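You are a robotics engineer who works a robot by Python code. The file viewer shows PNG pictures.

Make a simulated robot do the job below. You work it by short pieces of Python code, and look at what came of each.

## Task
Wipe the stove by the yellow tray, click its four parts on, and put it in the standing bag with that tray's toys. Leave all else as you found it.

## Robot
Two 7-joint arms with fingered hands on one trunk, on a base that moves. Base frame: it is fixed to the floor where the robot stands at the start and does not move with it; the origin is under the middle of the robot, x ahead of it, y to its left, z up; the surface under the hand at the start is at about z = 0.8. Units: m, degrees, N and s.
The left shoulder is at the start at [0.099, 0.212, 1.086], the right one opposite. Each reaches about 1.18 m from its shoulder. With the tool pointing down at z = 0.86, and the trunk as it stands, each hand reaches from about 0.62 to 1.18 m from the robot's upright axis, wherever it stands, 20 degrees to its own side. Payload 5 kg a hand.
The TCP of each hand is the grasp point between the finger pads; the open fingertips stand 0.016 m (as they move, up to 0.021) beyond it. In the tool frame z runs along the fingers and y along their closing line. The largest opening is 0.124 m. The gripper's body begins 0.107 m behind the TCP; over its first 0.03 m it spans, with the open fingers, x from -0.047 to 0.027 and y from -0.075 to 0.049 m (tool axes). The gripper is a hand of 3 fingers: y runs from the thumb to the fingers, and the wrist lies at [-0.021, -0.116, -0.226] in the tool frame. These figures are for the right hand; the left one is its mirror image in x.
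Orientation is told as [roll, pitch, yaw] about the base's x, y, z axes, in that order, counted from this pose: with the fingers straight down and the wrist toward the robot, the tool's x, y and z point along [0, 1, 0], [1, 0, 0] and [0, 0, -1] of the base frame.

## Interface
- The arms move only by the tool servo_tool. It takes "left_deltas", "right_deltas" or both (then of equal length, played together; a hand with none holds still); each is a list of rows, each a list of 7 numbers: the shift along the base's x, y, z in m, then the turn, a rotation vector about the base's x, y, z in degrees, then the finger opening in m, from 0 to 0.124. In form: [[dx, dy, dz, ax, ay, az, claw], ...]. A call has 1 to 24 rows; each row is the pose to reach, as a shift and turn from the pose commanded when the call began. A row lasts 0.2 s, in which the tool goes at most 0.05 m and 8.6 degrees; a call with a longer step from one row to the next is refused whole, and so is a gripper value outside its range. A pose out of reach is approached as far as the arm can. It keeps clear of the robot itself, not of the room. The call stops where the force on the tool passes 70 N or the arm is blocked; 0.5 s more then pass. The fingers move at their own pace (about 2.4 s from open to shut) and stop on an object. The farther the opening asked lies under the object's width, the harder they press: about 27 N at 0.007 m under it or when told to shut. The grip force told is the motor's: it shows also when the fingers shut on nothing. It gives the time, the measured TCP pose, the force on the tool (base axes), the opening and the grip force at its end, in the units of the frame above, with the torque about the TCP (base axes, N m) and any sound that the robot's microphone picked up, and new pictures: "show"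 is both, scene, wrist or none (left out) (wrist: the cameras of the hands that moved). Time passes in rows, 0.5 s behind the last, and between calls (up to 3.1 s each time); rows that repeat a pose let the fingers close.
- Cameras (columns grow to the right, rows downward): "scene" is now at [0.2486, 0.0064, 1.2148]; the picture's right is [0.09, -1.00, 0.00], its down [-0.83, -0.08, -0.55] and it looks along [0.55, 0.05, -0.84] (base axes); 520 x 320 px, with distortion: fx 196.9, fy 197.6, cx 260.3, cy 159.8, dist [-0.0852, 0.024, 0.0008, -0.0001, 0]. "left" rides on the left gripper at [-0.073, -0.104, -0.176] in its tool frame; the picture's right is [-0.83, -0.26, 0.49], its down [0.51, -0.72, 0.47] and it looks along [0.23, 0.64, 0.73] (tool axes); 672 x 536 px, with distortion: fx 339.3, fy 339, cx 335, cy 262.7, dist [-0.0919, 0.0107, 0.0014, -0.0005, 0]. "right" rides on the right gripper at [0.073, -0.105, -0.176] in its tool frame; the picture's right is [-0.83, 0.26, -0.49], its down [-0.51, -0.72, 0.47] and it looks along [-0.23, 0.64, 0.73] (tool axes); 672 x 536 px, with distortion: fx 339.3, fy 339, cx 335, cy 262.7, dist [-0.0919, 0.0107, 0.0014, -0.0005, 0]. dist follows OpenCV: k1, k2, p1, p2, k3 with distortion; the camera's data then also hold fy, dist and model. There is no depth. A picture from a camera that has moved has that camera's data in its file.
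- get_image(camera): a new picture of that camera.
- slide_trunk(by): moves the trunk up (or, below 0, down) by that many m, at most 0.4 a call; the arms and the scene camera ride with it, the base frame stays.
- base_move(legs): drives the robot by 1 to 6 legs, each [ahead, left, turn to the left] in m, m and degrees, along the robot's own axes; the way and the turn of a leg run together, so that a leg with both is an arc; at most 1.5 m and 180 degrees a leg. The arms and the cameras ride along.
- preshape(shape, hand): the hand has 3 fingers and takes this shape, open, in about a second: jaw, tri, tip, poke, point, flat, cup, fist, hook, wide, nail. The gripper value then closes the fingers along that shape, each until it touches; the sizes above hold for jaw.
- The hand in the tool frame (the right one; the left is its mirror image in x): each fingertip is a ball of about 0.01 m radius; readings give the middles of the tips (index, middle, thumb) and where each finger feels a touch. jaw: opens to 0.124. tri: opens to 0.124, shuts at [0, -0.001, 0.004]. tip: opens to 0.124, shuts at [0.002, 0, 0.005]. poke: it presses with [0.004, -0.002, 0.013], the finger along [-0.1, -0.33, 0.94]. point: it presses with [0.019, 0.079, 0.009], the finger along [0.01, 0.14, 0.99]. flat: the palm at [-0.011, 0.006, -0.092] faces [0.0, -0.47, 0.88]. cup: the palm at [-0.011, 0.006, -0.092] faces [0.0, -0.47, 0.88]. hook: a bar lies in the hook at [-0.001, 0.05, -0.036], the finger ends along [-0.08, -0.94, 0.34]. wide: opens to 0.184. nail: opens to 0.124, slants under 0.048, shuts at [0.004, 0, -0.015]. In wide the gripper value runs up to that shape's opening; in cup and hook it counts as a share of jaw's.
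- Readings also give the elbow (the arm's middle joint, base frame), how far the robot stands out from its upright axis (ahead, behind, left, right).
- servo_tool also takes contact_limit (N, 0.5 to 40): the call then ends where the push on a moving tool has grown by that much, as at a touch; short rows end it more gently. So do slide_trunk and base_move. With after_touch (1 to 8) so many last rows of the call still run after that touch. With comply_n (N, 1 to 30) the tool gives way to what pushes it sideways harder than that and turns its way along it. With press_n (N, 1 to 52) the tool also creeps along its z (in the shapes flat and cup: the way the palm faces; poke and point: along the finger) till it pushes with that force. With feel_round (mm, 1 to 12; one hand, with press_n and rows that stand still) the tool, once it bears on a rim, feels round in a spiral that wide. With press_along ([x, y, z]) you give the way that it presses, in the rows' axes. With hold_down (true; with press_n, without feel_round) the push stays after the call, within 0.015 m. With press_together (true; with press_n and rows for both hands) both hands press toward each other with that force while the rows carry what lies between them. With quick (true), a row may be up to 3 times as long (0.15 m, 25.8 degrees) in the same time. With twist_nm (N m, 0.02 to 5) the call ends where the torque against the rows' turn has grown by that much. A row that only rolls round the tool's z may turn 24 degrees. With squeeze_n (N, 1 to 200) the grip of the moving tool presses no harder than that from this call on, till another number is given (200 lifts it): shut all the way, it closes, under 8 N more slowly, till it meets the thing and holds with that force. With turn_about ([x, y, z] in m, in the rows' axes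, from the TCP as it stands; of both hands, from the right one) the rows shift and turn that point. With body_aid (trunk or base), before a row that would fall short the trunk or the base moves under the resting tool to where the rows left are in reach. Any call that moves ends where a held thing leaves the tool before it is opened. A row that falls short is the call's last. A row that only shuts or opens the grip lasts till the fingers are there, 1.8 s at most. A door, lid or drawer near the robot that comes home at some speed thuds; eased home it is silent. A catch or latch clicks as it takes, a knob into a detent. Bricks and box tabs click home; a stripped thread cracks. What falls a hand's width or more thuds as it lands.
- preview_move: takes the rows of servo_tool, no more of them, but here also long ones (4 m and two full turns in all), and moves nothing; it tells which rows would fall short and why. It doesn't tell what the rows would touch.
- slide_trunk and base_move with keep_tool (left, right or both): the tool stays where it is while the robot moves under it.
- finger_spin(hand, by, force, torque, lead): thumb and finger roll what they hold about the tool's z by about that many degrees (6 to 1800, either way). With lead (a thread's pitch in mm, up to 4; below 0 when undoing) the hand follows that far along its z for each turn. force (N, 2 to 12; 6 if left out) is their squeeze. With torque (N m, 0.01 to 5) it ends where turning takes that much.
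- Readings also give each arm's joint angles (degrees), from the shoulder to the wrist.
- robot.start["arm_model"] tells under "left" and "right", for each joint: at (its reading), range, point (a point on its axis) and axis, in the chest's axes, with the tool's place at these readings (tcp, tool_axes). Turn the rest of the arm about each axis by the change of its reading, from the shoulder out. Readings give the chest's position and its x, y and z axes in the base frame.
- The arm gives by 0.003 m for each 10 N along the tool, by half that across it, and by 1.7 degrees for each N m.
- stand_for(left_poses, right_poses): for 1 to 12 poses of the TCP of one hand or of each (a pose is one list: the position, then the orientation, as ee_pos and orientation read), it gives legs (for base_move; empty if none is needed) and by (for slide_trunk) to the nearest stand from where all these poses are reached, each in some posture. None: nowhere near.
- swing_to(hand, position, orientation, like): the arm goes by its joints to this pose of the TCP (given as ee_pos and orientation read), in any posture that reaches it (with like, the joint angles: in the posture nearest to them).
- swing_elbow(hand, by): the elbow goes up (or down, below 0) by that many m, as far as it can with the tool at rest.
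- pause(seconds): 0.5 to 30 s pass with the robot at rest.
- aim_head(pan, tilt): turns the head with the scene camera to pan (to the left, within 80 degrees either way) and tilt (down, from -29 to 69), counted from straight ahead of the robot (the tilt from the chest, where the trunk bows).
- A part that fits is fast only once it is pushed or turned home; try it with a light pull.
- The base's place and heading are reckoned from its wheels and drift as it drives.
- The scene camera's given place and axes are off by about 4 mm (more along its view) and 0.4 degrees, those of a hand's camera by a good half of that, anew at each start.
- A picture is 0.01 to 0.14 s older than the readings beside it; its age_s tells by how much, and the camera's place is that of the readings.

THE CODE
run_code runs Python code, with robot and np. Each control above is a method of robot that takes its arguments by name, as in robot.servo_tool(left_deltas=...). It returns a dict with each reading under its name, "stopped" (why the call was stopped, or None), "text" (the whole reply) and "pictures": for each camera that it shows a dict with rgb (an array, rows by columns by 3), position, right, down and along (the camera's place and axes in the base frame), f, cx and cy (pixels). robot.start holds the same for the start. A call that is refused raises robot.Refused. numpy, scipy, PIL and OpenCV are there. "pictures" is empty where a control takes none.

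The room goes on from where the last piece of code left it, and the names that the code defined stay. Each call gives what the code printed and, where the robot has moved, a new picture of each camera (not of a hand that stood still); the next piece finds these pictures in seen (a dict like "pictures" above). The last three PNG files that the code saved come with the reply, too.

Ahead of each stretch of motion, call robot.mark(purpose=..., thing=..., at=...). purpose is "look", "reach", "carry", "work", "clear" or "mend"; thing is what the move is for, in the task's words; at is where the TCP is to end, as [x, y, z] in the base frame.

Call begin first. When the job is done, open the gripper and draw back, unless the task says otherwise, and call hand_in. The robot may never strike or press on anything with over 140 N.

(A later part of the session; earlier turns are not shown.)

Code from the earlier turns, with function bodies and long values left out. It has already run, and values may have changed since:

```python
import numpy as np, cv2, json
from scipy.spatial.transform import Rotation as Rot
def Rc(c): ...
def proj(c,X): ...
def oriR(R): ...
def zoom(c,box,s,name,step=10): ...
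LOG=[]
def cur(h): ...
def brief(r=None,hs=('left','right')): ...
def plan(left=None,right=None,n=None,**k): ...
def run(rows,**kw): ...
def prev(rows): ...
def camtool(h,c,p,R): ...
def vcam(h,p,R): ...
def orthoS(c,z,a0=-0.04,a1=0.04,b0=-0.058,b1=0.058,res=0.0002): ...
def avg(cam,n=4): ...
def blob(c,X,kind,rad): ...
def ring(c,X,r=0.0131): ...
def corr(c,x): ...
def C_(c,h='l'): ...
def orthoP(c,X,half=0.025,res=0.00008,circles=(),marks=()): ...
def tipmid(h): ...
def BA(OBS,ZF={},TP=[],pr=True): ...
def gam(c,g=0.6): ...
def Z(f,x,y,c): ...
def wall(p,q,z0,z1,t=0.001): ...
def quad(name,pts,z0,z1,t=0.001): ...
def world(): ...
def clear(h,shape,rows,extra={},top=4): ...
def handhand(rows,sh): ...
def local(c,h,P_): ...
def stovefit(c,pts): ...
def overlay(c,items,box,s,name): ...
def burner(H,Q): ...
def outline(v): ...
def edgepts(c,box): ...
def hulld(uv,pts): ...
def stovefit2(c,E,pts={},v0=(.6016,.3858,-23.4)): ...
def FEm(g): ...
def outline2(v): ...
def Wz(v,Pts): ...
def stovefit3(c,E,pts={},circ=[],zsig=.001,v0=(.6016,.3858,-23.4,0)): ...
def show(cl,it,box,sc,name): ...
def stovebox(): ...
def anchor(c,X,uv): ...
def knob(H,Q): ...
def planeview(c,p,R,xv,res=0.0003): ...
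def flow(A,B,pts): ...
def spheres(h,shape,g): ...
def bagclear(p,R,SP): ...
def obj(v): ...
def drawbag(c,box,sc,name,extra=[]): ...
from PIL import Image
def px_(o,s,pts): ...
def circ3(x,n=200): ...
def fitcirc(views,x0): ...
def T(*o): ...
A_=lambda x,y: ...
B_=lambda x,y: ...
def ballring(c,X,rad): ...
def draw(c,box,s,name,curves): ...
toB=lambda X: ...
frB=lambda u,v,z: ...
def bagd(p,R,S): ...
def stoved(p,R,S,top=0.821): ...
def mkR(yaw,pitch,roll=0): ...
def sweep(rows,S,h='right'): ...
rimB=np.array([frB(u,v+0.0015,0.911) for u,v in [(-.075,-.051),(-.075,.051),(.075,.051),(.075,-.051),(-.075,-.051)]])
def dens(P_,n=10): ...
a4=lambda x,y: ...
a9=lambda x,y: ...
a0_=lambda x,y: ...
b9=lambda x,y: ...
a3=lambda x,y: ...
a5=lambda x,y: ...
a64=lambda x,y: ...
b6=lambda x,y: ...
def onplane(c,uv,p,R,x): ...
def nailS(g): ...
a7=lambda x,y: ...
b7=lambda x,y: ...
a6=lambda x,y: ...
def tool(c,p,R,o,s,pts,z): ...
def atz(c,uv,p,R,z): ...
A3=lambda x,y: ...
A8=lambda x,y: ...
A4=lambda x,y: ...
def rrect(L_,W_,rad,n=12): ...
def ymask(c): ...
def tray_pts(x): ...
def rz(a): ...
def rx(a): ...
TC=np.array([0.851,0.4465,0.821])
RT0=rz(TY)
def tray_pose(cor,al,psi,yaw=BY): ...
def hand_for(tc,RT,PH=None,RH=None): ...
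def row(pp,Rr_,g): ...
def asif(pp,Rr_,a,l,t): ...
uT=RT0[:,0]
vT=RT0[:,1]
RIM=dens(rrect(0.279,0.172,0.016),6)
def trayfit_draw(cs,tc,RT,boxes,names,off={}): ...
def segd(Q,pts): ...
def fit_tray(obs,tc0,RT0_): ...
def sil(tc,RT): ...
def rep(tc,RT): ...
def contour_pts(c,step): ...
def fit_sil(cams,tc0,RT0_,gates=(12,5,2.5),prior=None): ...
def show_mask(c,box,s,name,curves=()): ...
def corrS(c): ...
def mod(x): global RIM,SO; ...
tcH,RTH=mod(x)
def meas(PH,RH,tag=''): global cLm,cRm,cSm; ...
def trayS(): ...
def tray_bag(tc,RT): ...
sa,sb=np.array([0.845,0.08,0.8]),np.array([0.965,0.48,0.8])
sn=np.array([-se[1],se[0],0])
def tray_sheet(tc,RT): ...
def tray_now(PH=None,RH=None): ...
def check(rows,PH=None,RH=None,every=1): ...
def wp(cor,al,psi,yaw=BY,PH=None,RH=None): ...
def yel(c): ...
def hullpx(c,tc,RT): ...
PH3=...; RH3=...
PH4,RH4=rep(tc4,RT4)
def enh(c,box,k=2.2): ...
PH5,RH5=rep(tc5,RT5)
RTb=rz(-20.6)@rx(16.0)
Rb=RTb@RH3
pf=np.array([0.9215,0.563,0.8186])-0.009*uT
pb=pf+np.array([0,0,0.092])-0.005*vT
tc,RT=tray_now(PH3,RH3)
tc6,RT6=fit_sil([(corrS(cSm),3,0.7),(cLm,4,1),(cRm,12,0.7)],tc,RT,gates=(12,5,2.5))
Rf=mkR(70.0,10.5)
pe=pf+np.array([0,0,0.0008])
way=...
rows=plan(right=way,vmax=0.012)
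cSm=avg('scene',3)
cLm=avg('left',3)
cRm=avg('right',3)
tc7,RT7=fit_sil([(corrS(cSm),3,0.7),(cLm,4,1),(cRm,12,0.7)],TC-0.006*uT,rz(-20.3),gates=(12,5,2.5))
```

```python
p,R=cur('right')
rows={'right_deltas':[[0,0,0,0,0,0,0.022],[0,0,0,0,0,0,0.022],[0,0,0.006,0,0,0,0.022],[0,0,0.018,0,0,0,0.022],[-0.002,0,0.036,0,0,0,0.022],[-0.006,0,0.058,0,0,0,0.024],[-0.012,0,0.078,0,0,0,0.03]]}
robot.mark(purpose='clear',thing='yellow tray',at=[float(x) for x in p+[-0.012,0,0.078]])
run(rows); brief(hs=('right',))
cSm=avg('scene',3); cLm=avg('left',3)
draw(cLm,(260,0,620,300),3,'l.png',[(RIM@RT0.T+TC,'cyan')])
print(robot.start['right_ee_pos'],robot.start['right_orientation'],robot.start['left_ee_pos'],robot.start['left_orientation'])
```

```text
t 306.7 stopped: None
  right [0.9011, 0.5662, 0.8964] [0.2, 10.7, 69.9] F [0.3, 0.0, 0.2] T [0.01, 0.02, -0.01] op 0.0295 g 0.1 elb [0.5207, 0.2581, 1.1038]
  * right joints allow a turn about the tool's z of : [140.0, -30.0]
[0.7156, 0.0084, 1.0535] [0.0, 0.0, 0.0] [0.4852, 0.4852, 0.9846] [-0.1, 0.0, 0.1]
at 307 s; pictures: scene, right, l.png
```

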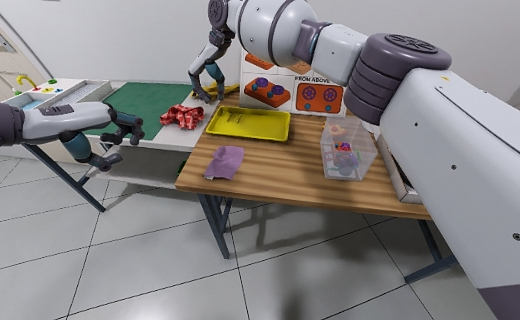

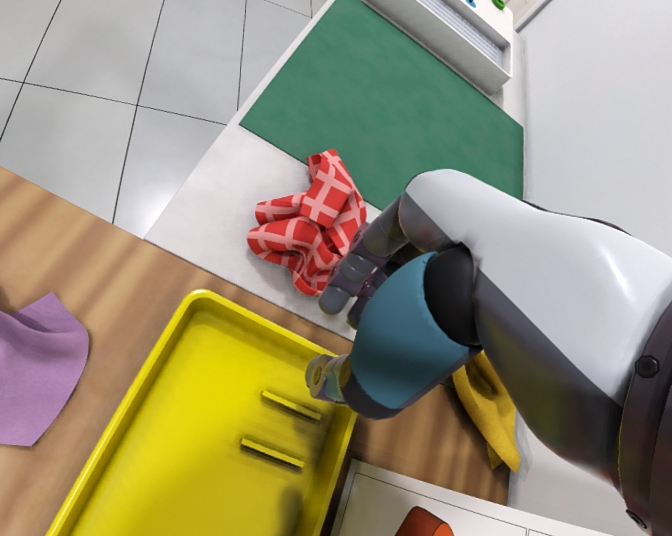

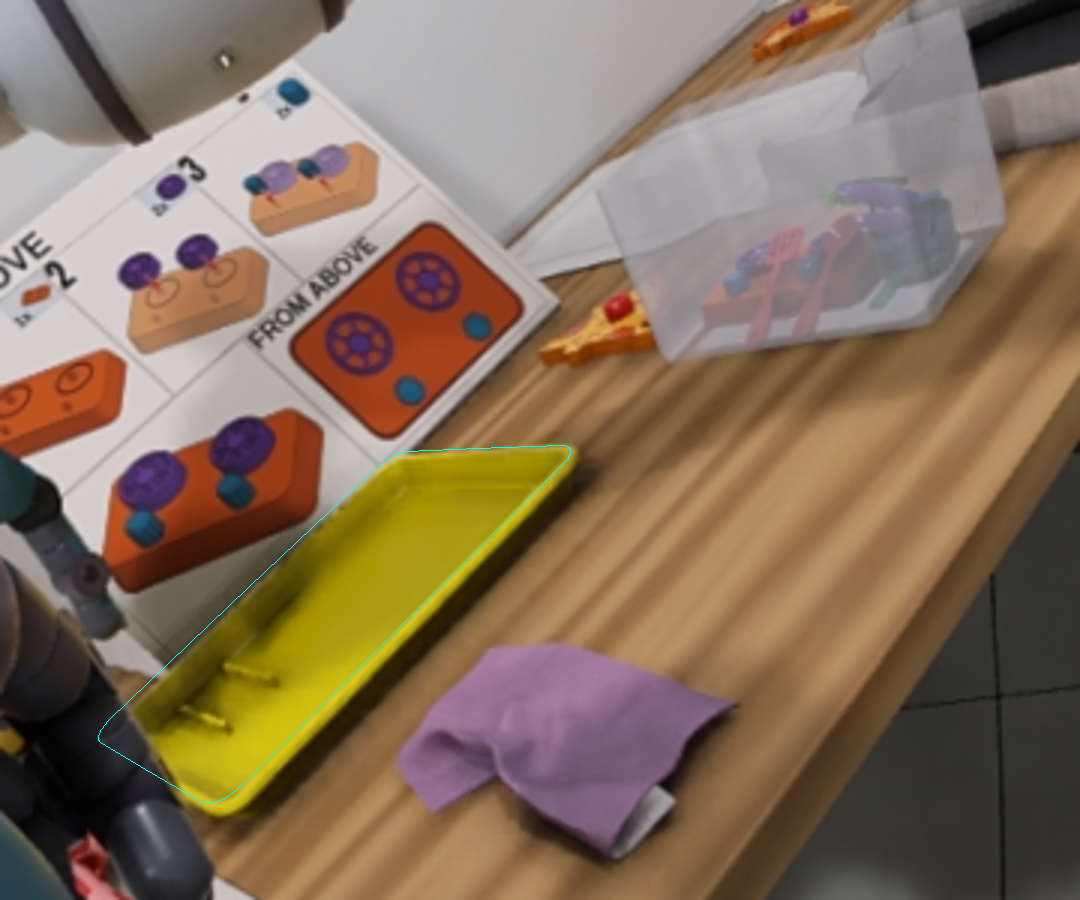

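```python
pE=frB(-0.03,-0.085,1.05); RE=mkR(-15,0)
way=[(np.array([0.85,0.53,0.98]),mkR(60,8),0.05),(np.array([0.72,0.36,1.05]),mkR(25,4),0.09),(pE,RE,0.11)]
pl,Rl=cur('left')
rows=plan(right=way,left=[(pl+np.array([-0.03,0.01,0.02]),Rl,0.10)],vmax=0.042,wmax=7.5); prev(rows)
print(proj(vcam('right',pE,RE),rimB[:4]).round(0))
p,R=cur('right')
for r in rows['right_deltas'][::2]:
    pp=p+r[:3]; RR=Rot.from_rotvec(r[3:6],degrees=True).as_matrix()@R
    pts=np.array([pp+RR@np.array(q) for q in [(-0.037,r[6]/2+0.03,0.015),(0.031,r[6]/2+0.03,0.015),(0.031,0.09,-0.06),(-0.037,0.09,-0.06),(0.03,-0.08,0),(-0.037,-0.08,0)]])
    print(pp.round(3),'sheet',((pts-sa)@sn).min().round(3),'low',pts[:,2].min().round(3))
```

```text
17 rows: every row is in reach
left fingertips at the last pose, as now bent (base frame): [[0.598, 0.744, 0.972], [0.583, 0.785, 1.003], [0.566, 0.78, 0.957]]
right fingertips at the last pose, as now bent (base frame): [[0.603, 0.131, 1.046], [0.598, 0.107, 1.046], [0.554, 0.135, 1.048]]
[[206. 412.]
 [ 91. 356.]
 [189. 230.]
 [273. 279.]]
[0.892 0.561 0.915] sheet 0.047 low 0.892
[0.854 0.534 0.976] sheet 0.064 low 0.953
[0.812 0.489 1.011] sheet 0.077 low 0.989
[0.766 0.427 1.039] sheet 0.09 low 1.017
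[0.721 0.362 1.05 ] sheet 0.105 low 1.03
[0.679 0.299 1.05 ] sheet 0.123 low 1.031
[0.639 0.234 1.05 ] sheet 0.143 low 1.032
[0.6   0.166 1.05 ] sheet 0.165 low 1.034
[0.579 0.128 1.05 ] sheet 0.178 low 1.035
at 307 s; pictures: scene
```

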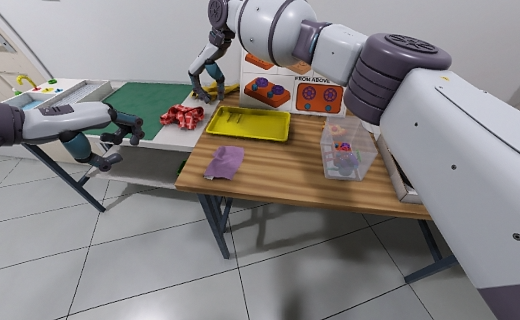

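```python
robot.mark(purpose='clear',thing='hands away from the tray and the bag',at=[float(x) for x in pE])
run(rows); brief()
cS=avg('scene',6); cL=avg('left',6); cR=avg('right',8)
zoom(cR,(70,210,330,490),4,'r.png')
Image.fromarray(cv2.resize(cS['rgb'],None,fx=2,fy=2,interpolation=cv2.INTER_CUBIC)).save('s.png')
s0=robot.start['pictures']['scene']; Image.fromarray(cv2.resize(s0['rgb'],None,fx=2,fy=2,interpolation=cv2.INTER_CUBIC)).save('s0.png')
```

```text
t 310.7 stopped: None
  left [0.5905, 0.7624, 0.9501] [0.0, -18.0, -46.9] F [0.0, -0.2, 0.3] T [-0.01, 0.0, -0.02] op 0.1024 g 0.0 elb [0.2195, 1.1757, 0.8986]
  right [0.5786, 0.1284, 1.0501] [0.0, -0.2, -14.9] F [1.2, -0.8, -0.4] T [0.01, -0.01, -0.03] op 0.1078 g 0.1 elb [0.1176, -0.1309, 1.1713]
  * left joints allow a turn about the tool's z of : [200.0, 0.0]
  * right joints allow a turn about the tool's z of : [120.0, -210.0]
at 311 s; pictures: scene, right, left, r.png, s.png, s0.png
```

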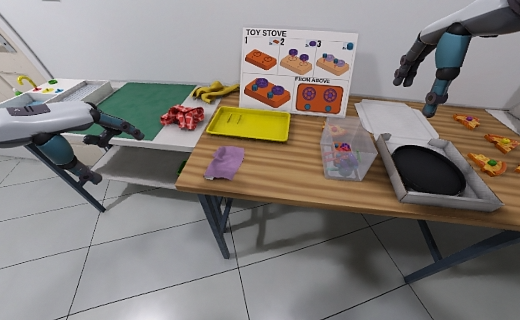

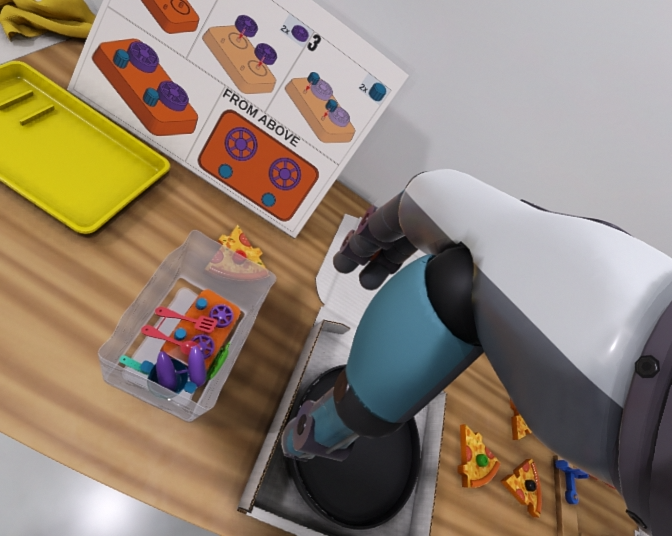

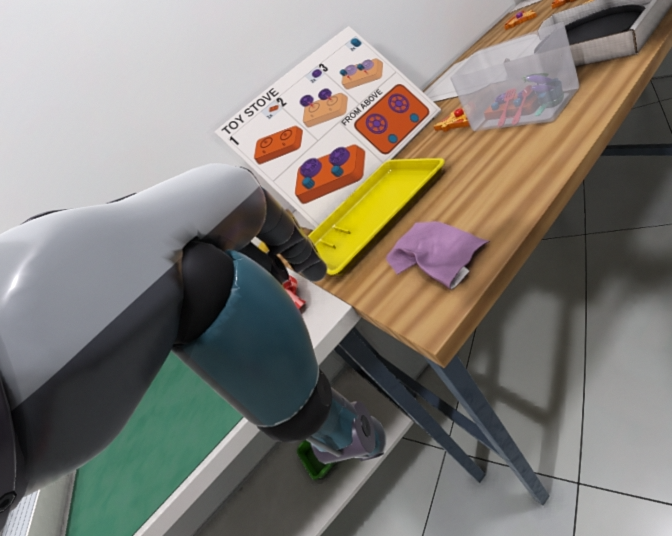

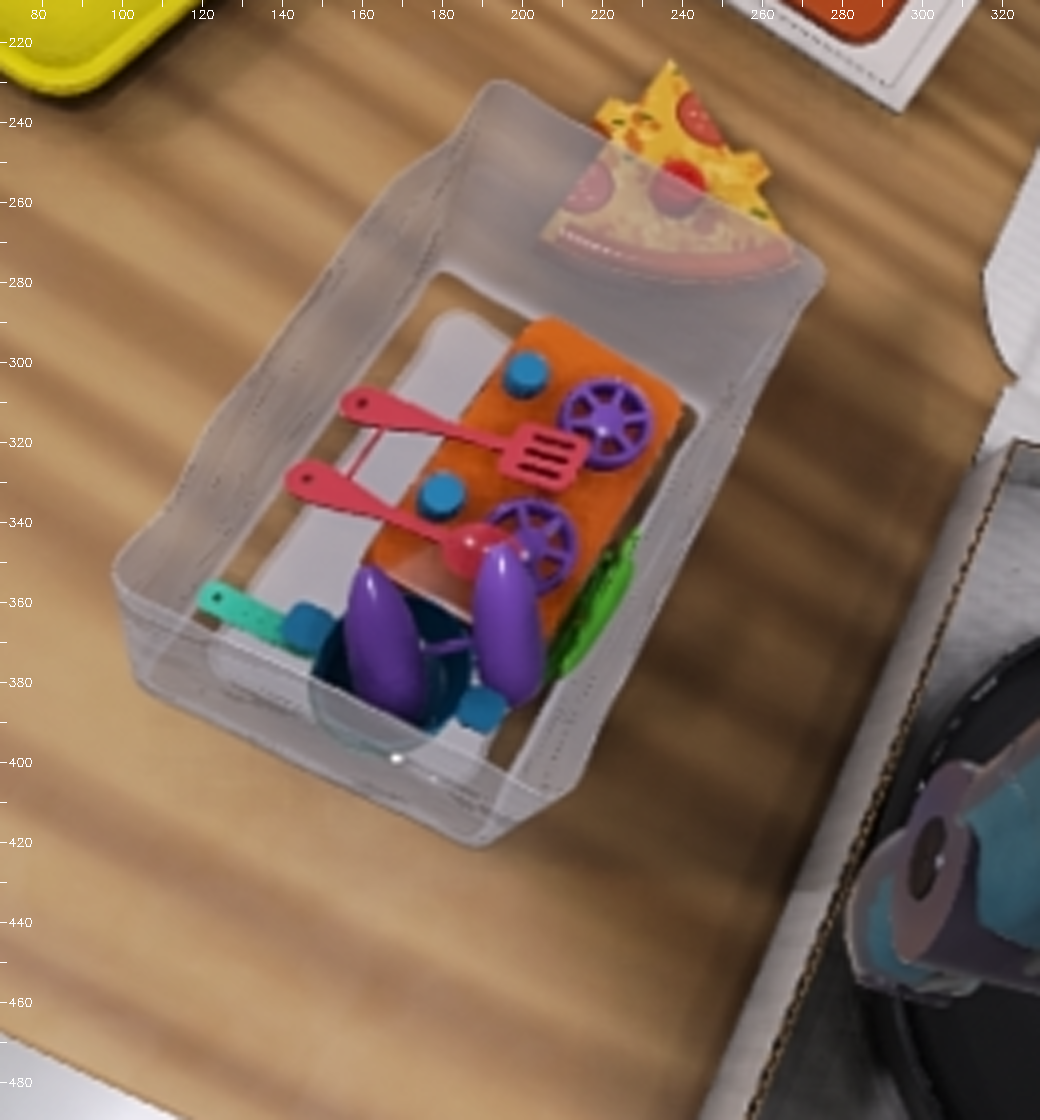

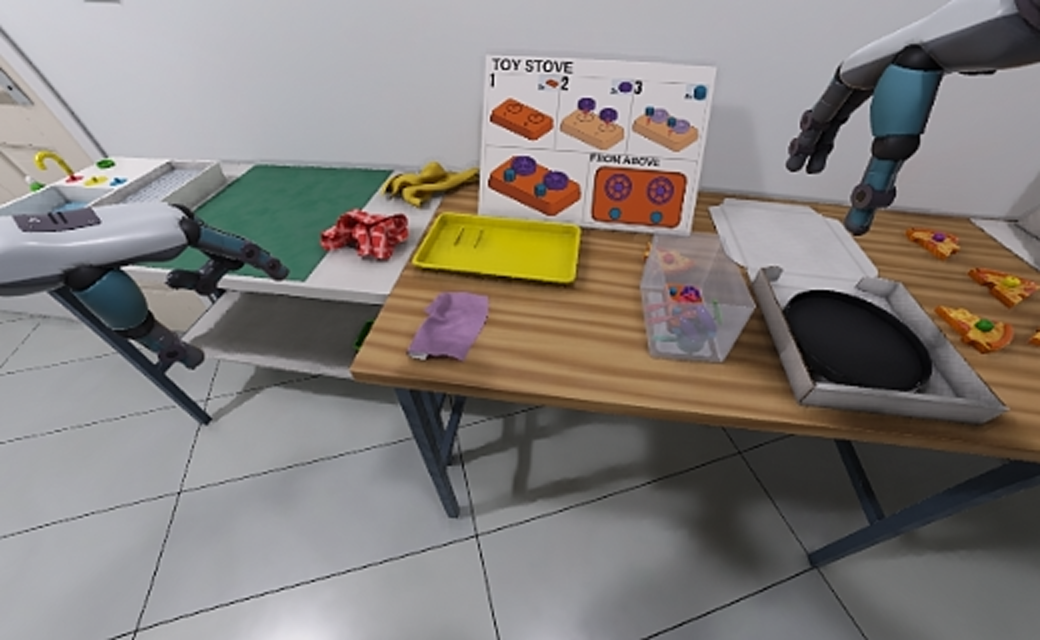

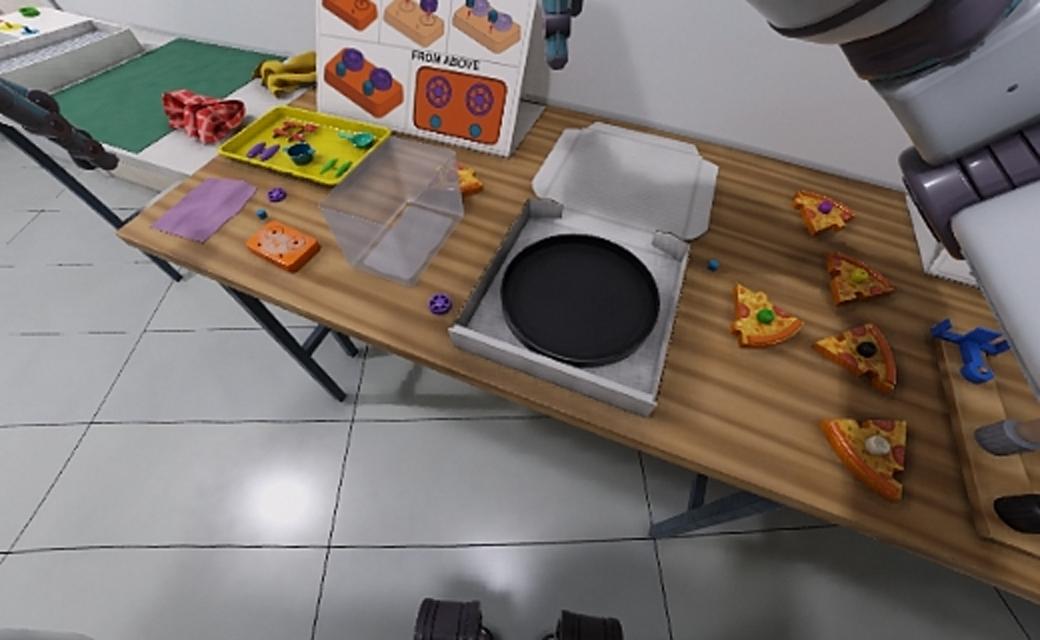

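```python
zoom(cR,(140,275,250,400),9,'r.png')
def topv(c,z=0.805,box=(0.45,1.1,-0.25,0.8),res=0.001):
    xs=np.arange(box[1],box[0],-res); ys=np.arange(box[3],box[2],-res); X,Y=np.meshgrid(xs,ys,indexing='ij')
    q=proj(c,np.c_[X.ravel(),Y.ravel(),np.full(X.size,z)]).reshape(*X.shape,2).astype(np.float32)
    return cv2.remap(c['rgb'],q[...,0],q[...,1],cv2.INTER_CUBIC)
A=topv(s0); B=topv(cS)
for im in (A,B):
    for k in range(0,im.shape[0],50): im[k,::4]=255
    for k in range(0,im.shape[1],50): im[::4,k]=255
Image.fromarray(np.vstack([A,B])).save('cmp.png')
```

```text
at 311 s; pictures: r.png, cmp.png
```

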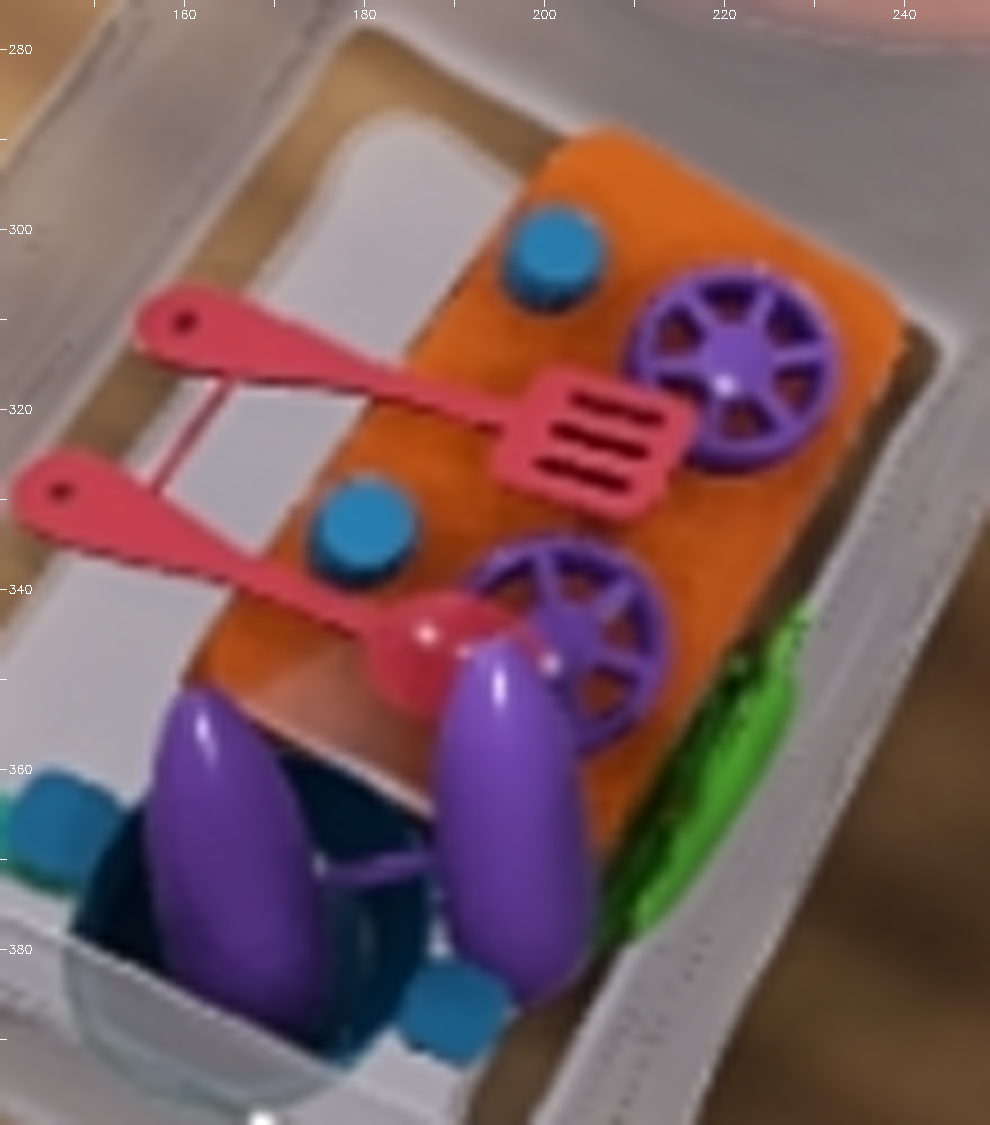

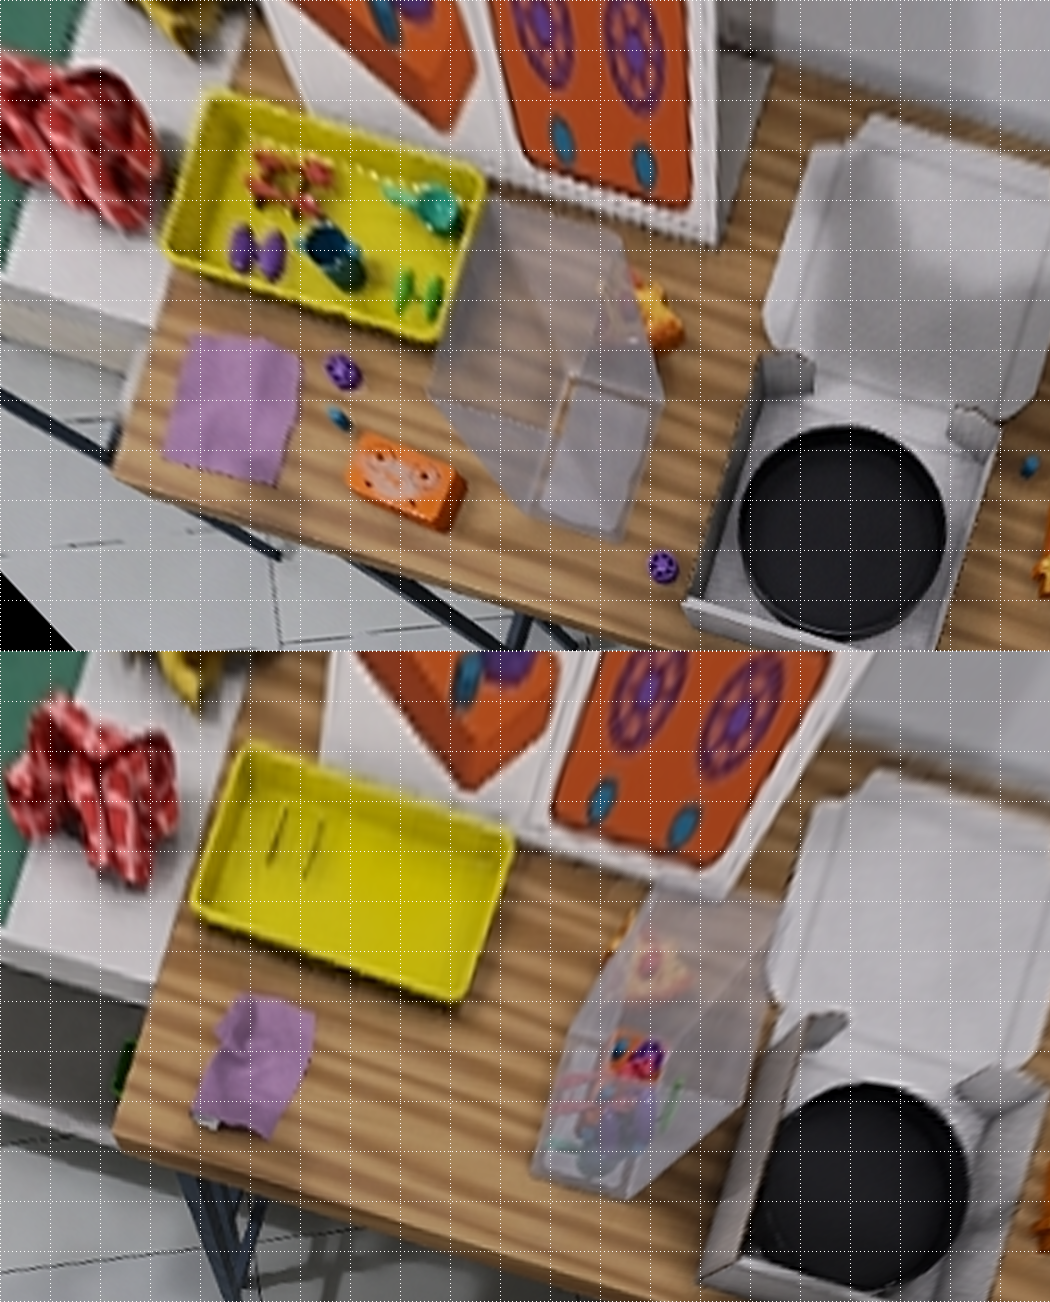

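```python
Q=frB(0.02,-0.015,0.822)
cands=[]
for i,r in enumerate(LOG):
    for k,c in (r.get('pictures') or {}).items():
        if k=='scene': continue
        hsv=cv2.cvtColor(c['rgb'],cv2.COLOR_RGB2HSV)
        Y=(Q-np.array(c['position']))@Rc(c)
        if Y[2]<0.05 or np.hypot(*Y[:2])/Y[2]>1.2: continue
        q=proj(c,Q)[0].round().astype(int)
        if not(20<q[0]<650 and 20<q[1]<516): continue
        w=hsv[max(q[1]-40,0):q[1]+40,max(q[0]-40,0):q[0]+40]
        n=((w[...,0]>4)&(w[...,0]<15)&(w[...,1]>190)).sum()
        if n>600: cands.append((r['time_s'],k,c,q,Y[2],n))
print([(t,k,round(d,2),n) for t,k,c,q,d,n in cands])
tiles=[]
for t,k,c,q,d,n in cands[:12]:
    h=int(0.07/d*339); im=cv2.copyMakeBorder(c['rgb'],200,200,200,200,cv2.BORDER_CONSTANT)[q[1]+200-h:q[1]+200+h,q[0]+200-h:q[0]+200+h]
    im=cv2.resize(im,(380,380),interpolation=cv2.INTER_CUBIC).copy(); cv2.putText(im,f'{t} {k}',(5,18),0,0.6,(255,255,255),2); tiles.append(im)
while len(tiles)%3: tiles.append(np.zeros((380,380,3),np.uint8))
if tiles: Image.fromarray(np.vstack([np.hstack(tiles[i:i+3]) for i in range(0,len(tiles),3)])).save('old.png')
```

```text
[(168.9, 'right', np.float64(0.33), np.int64(841))]
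at 311 s; pictures: old.png
```

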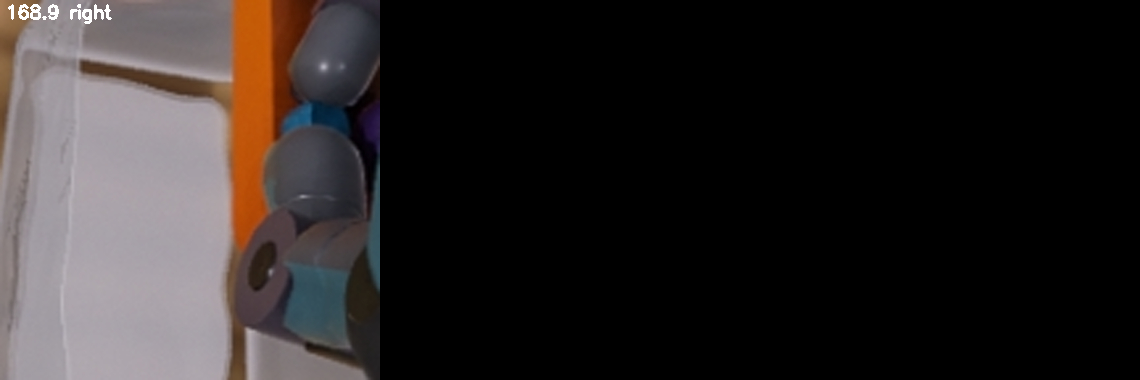

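```python
pics=[]
for k,v in list(globals().items()):
    if isinstance(v,dict) and 'rgb' in v and 'position' in v and getattr(v['rgb'],'shape',(0,))[0]==536: pics.append((k,v))
for r in LOG:
    for k,c in (r.get('pictures') or {}).items():
        if k!='scene': pics.append((f"{r['time_s']}{k[0]}",c))
Q0=np.array([0.625,0.40,0.822])
tiles=[]
for k,c in pics:
    for Qq in (Q0,Q):
        Y=(Qq-np.array(c['position']))@Rc(c)
        if Y[2]<0.05 or Y[2]>0.42 or np.hypot(*Y[:2])/Y[2]>1.1: continue
        q=proj(c,Qq)[0].round().astype(int)
        if not(30<q[0]<640 and 30<q[1]<506): continue
        h=min(195,int(0.075/Y[2]*339)); im=cv2.copyMakeBorder(c['rgb'],200,200,200,200,cv2.BORDER_CONSTANT)[q[1]+200-h:q[1]+200+h,q[0]+200-h:q[0]+200+h]
        w=cv2.cvtColor(im,cv2.COLOR_RGB2HSV); n=((w[...,0]>4)&(w[...,0]<15)&(w[...,1]>190)).mean()
        if n>0.07:
            im=cv2.resize(im,(240,240),interpolation=cv2.INTER_AREA if h>120 else cv2.INTER_CUBIC).copy(); cv2.putText(im,k,(5,18),0,0.6,(255,255,255),2); tiles.append(im)
print(len(tiles)); tiles=tiles[:30]
while len(tiles)%6: tiles.append(np.zeros((240,240,3),np.uint8))
Image.fromarray(np.vstack([np.hstack(tiles[i:i+6]) for i in range(0,len(tiles),6)])).save('old.png')
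```

```text
91
at 311 s; pictures: old.png
```

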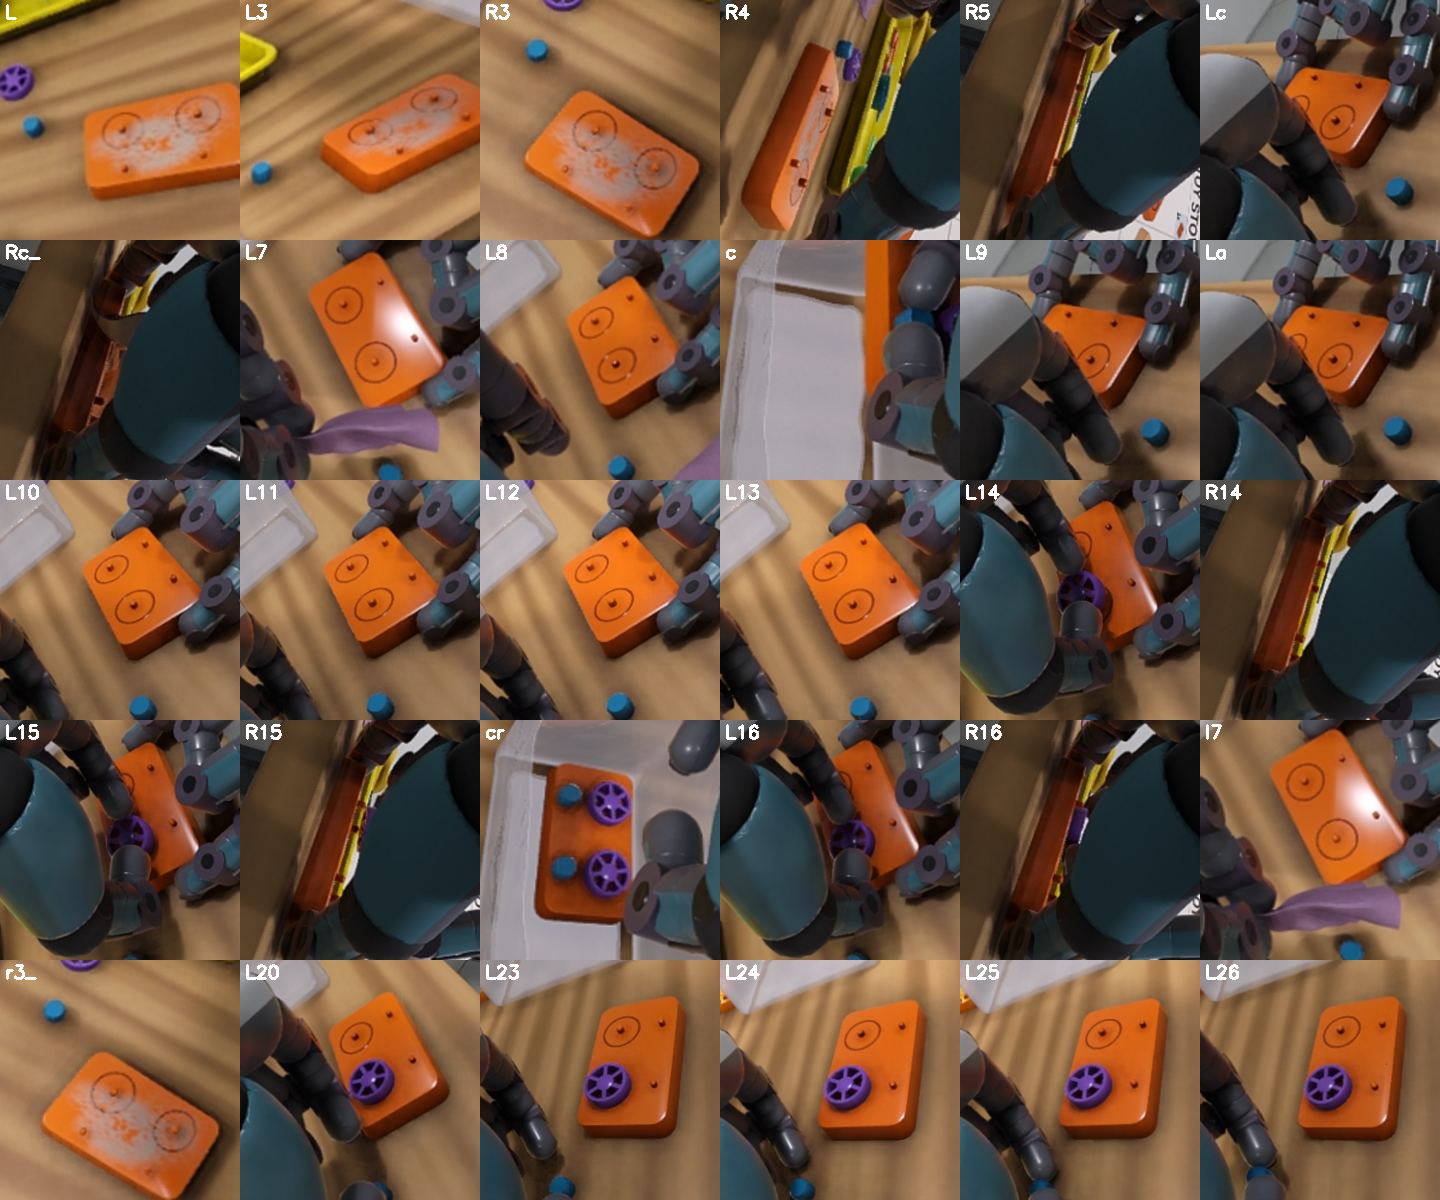

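Request:
hand_in()

```text
Handed in.
```

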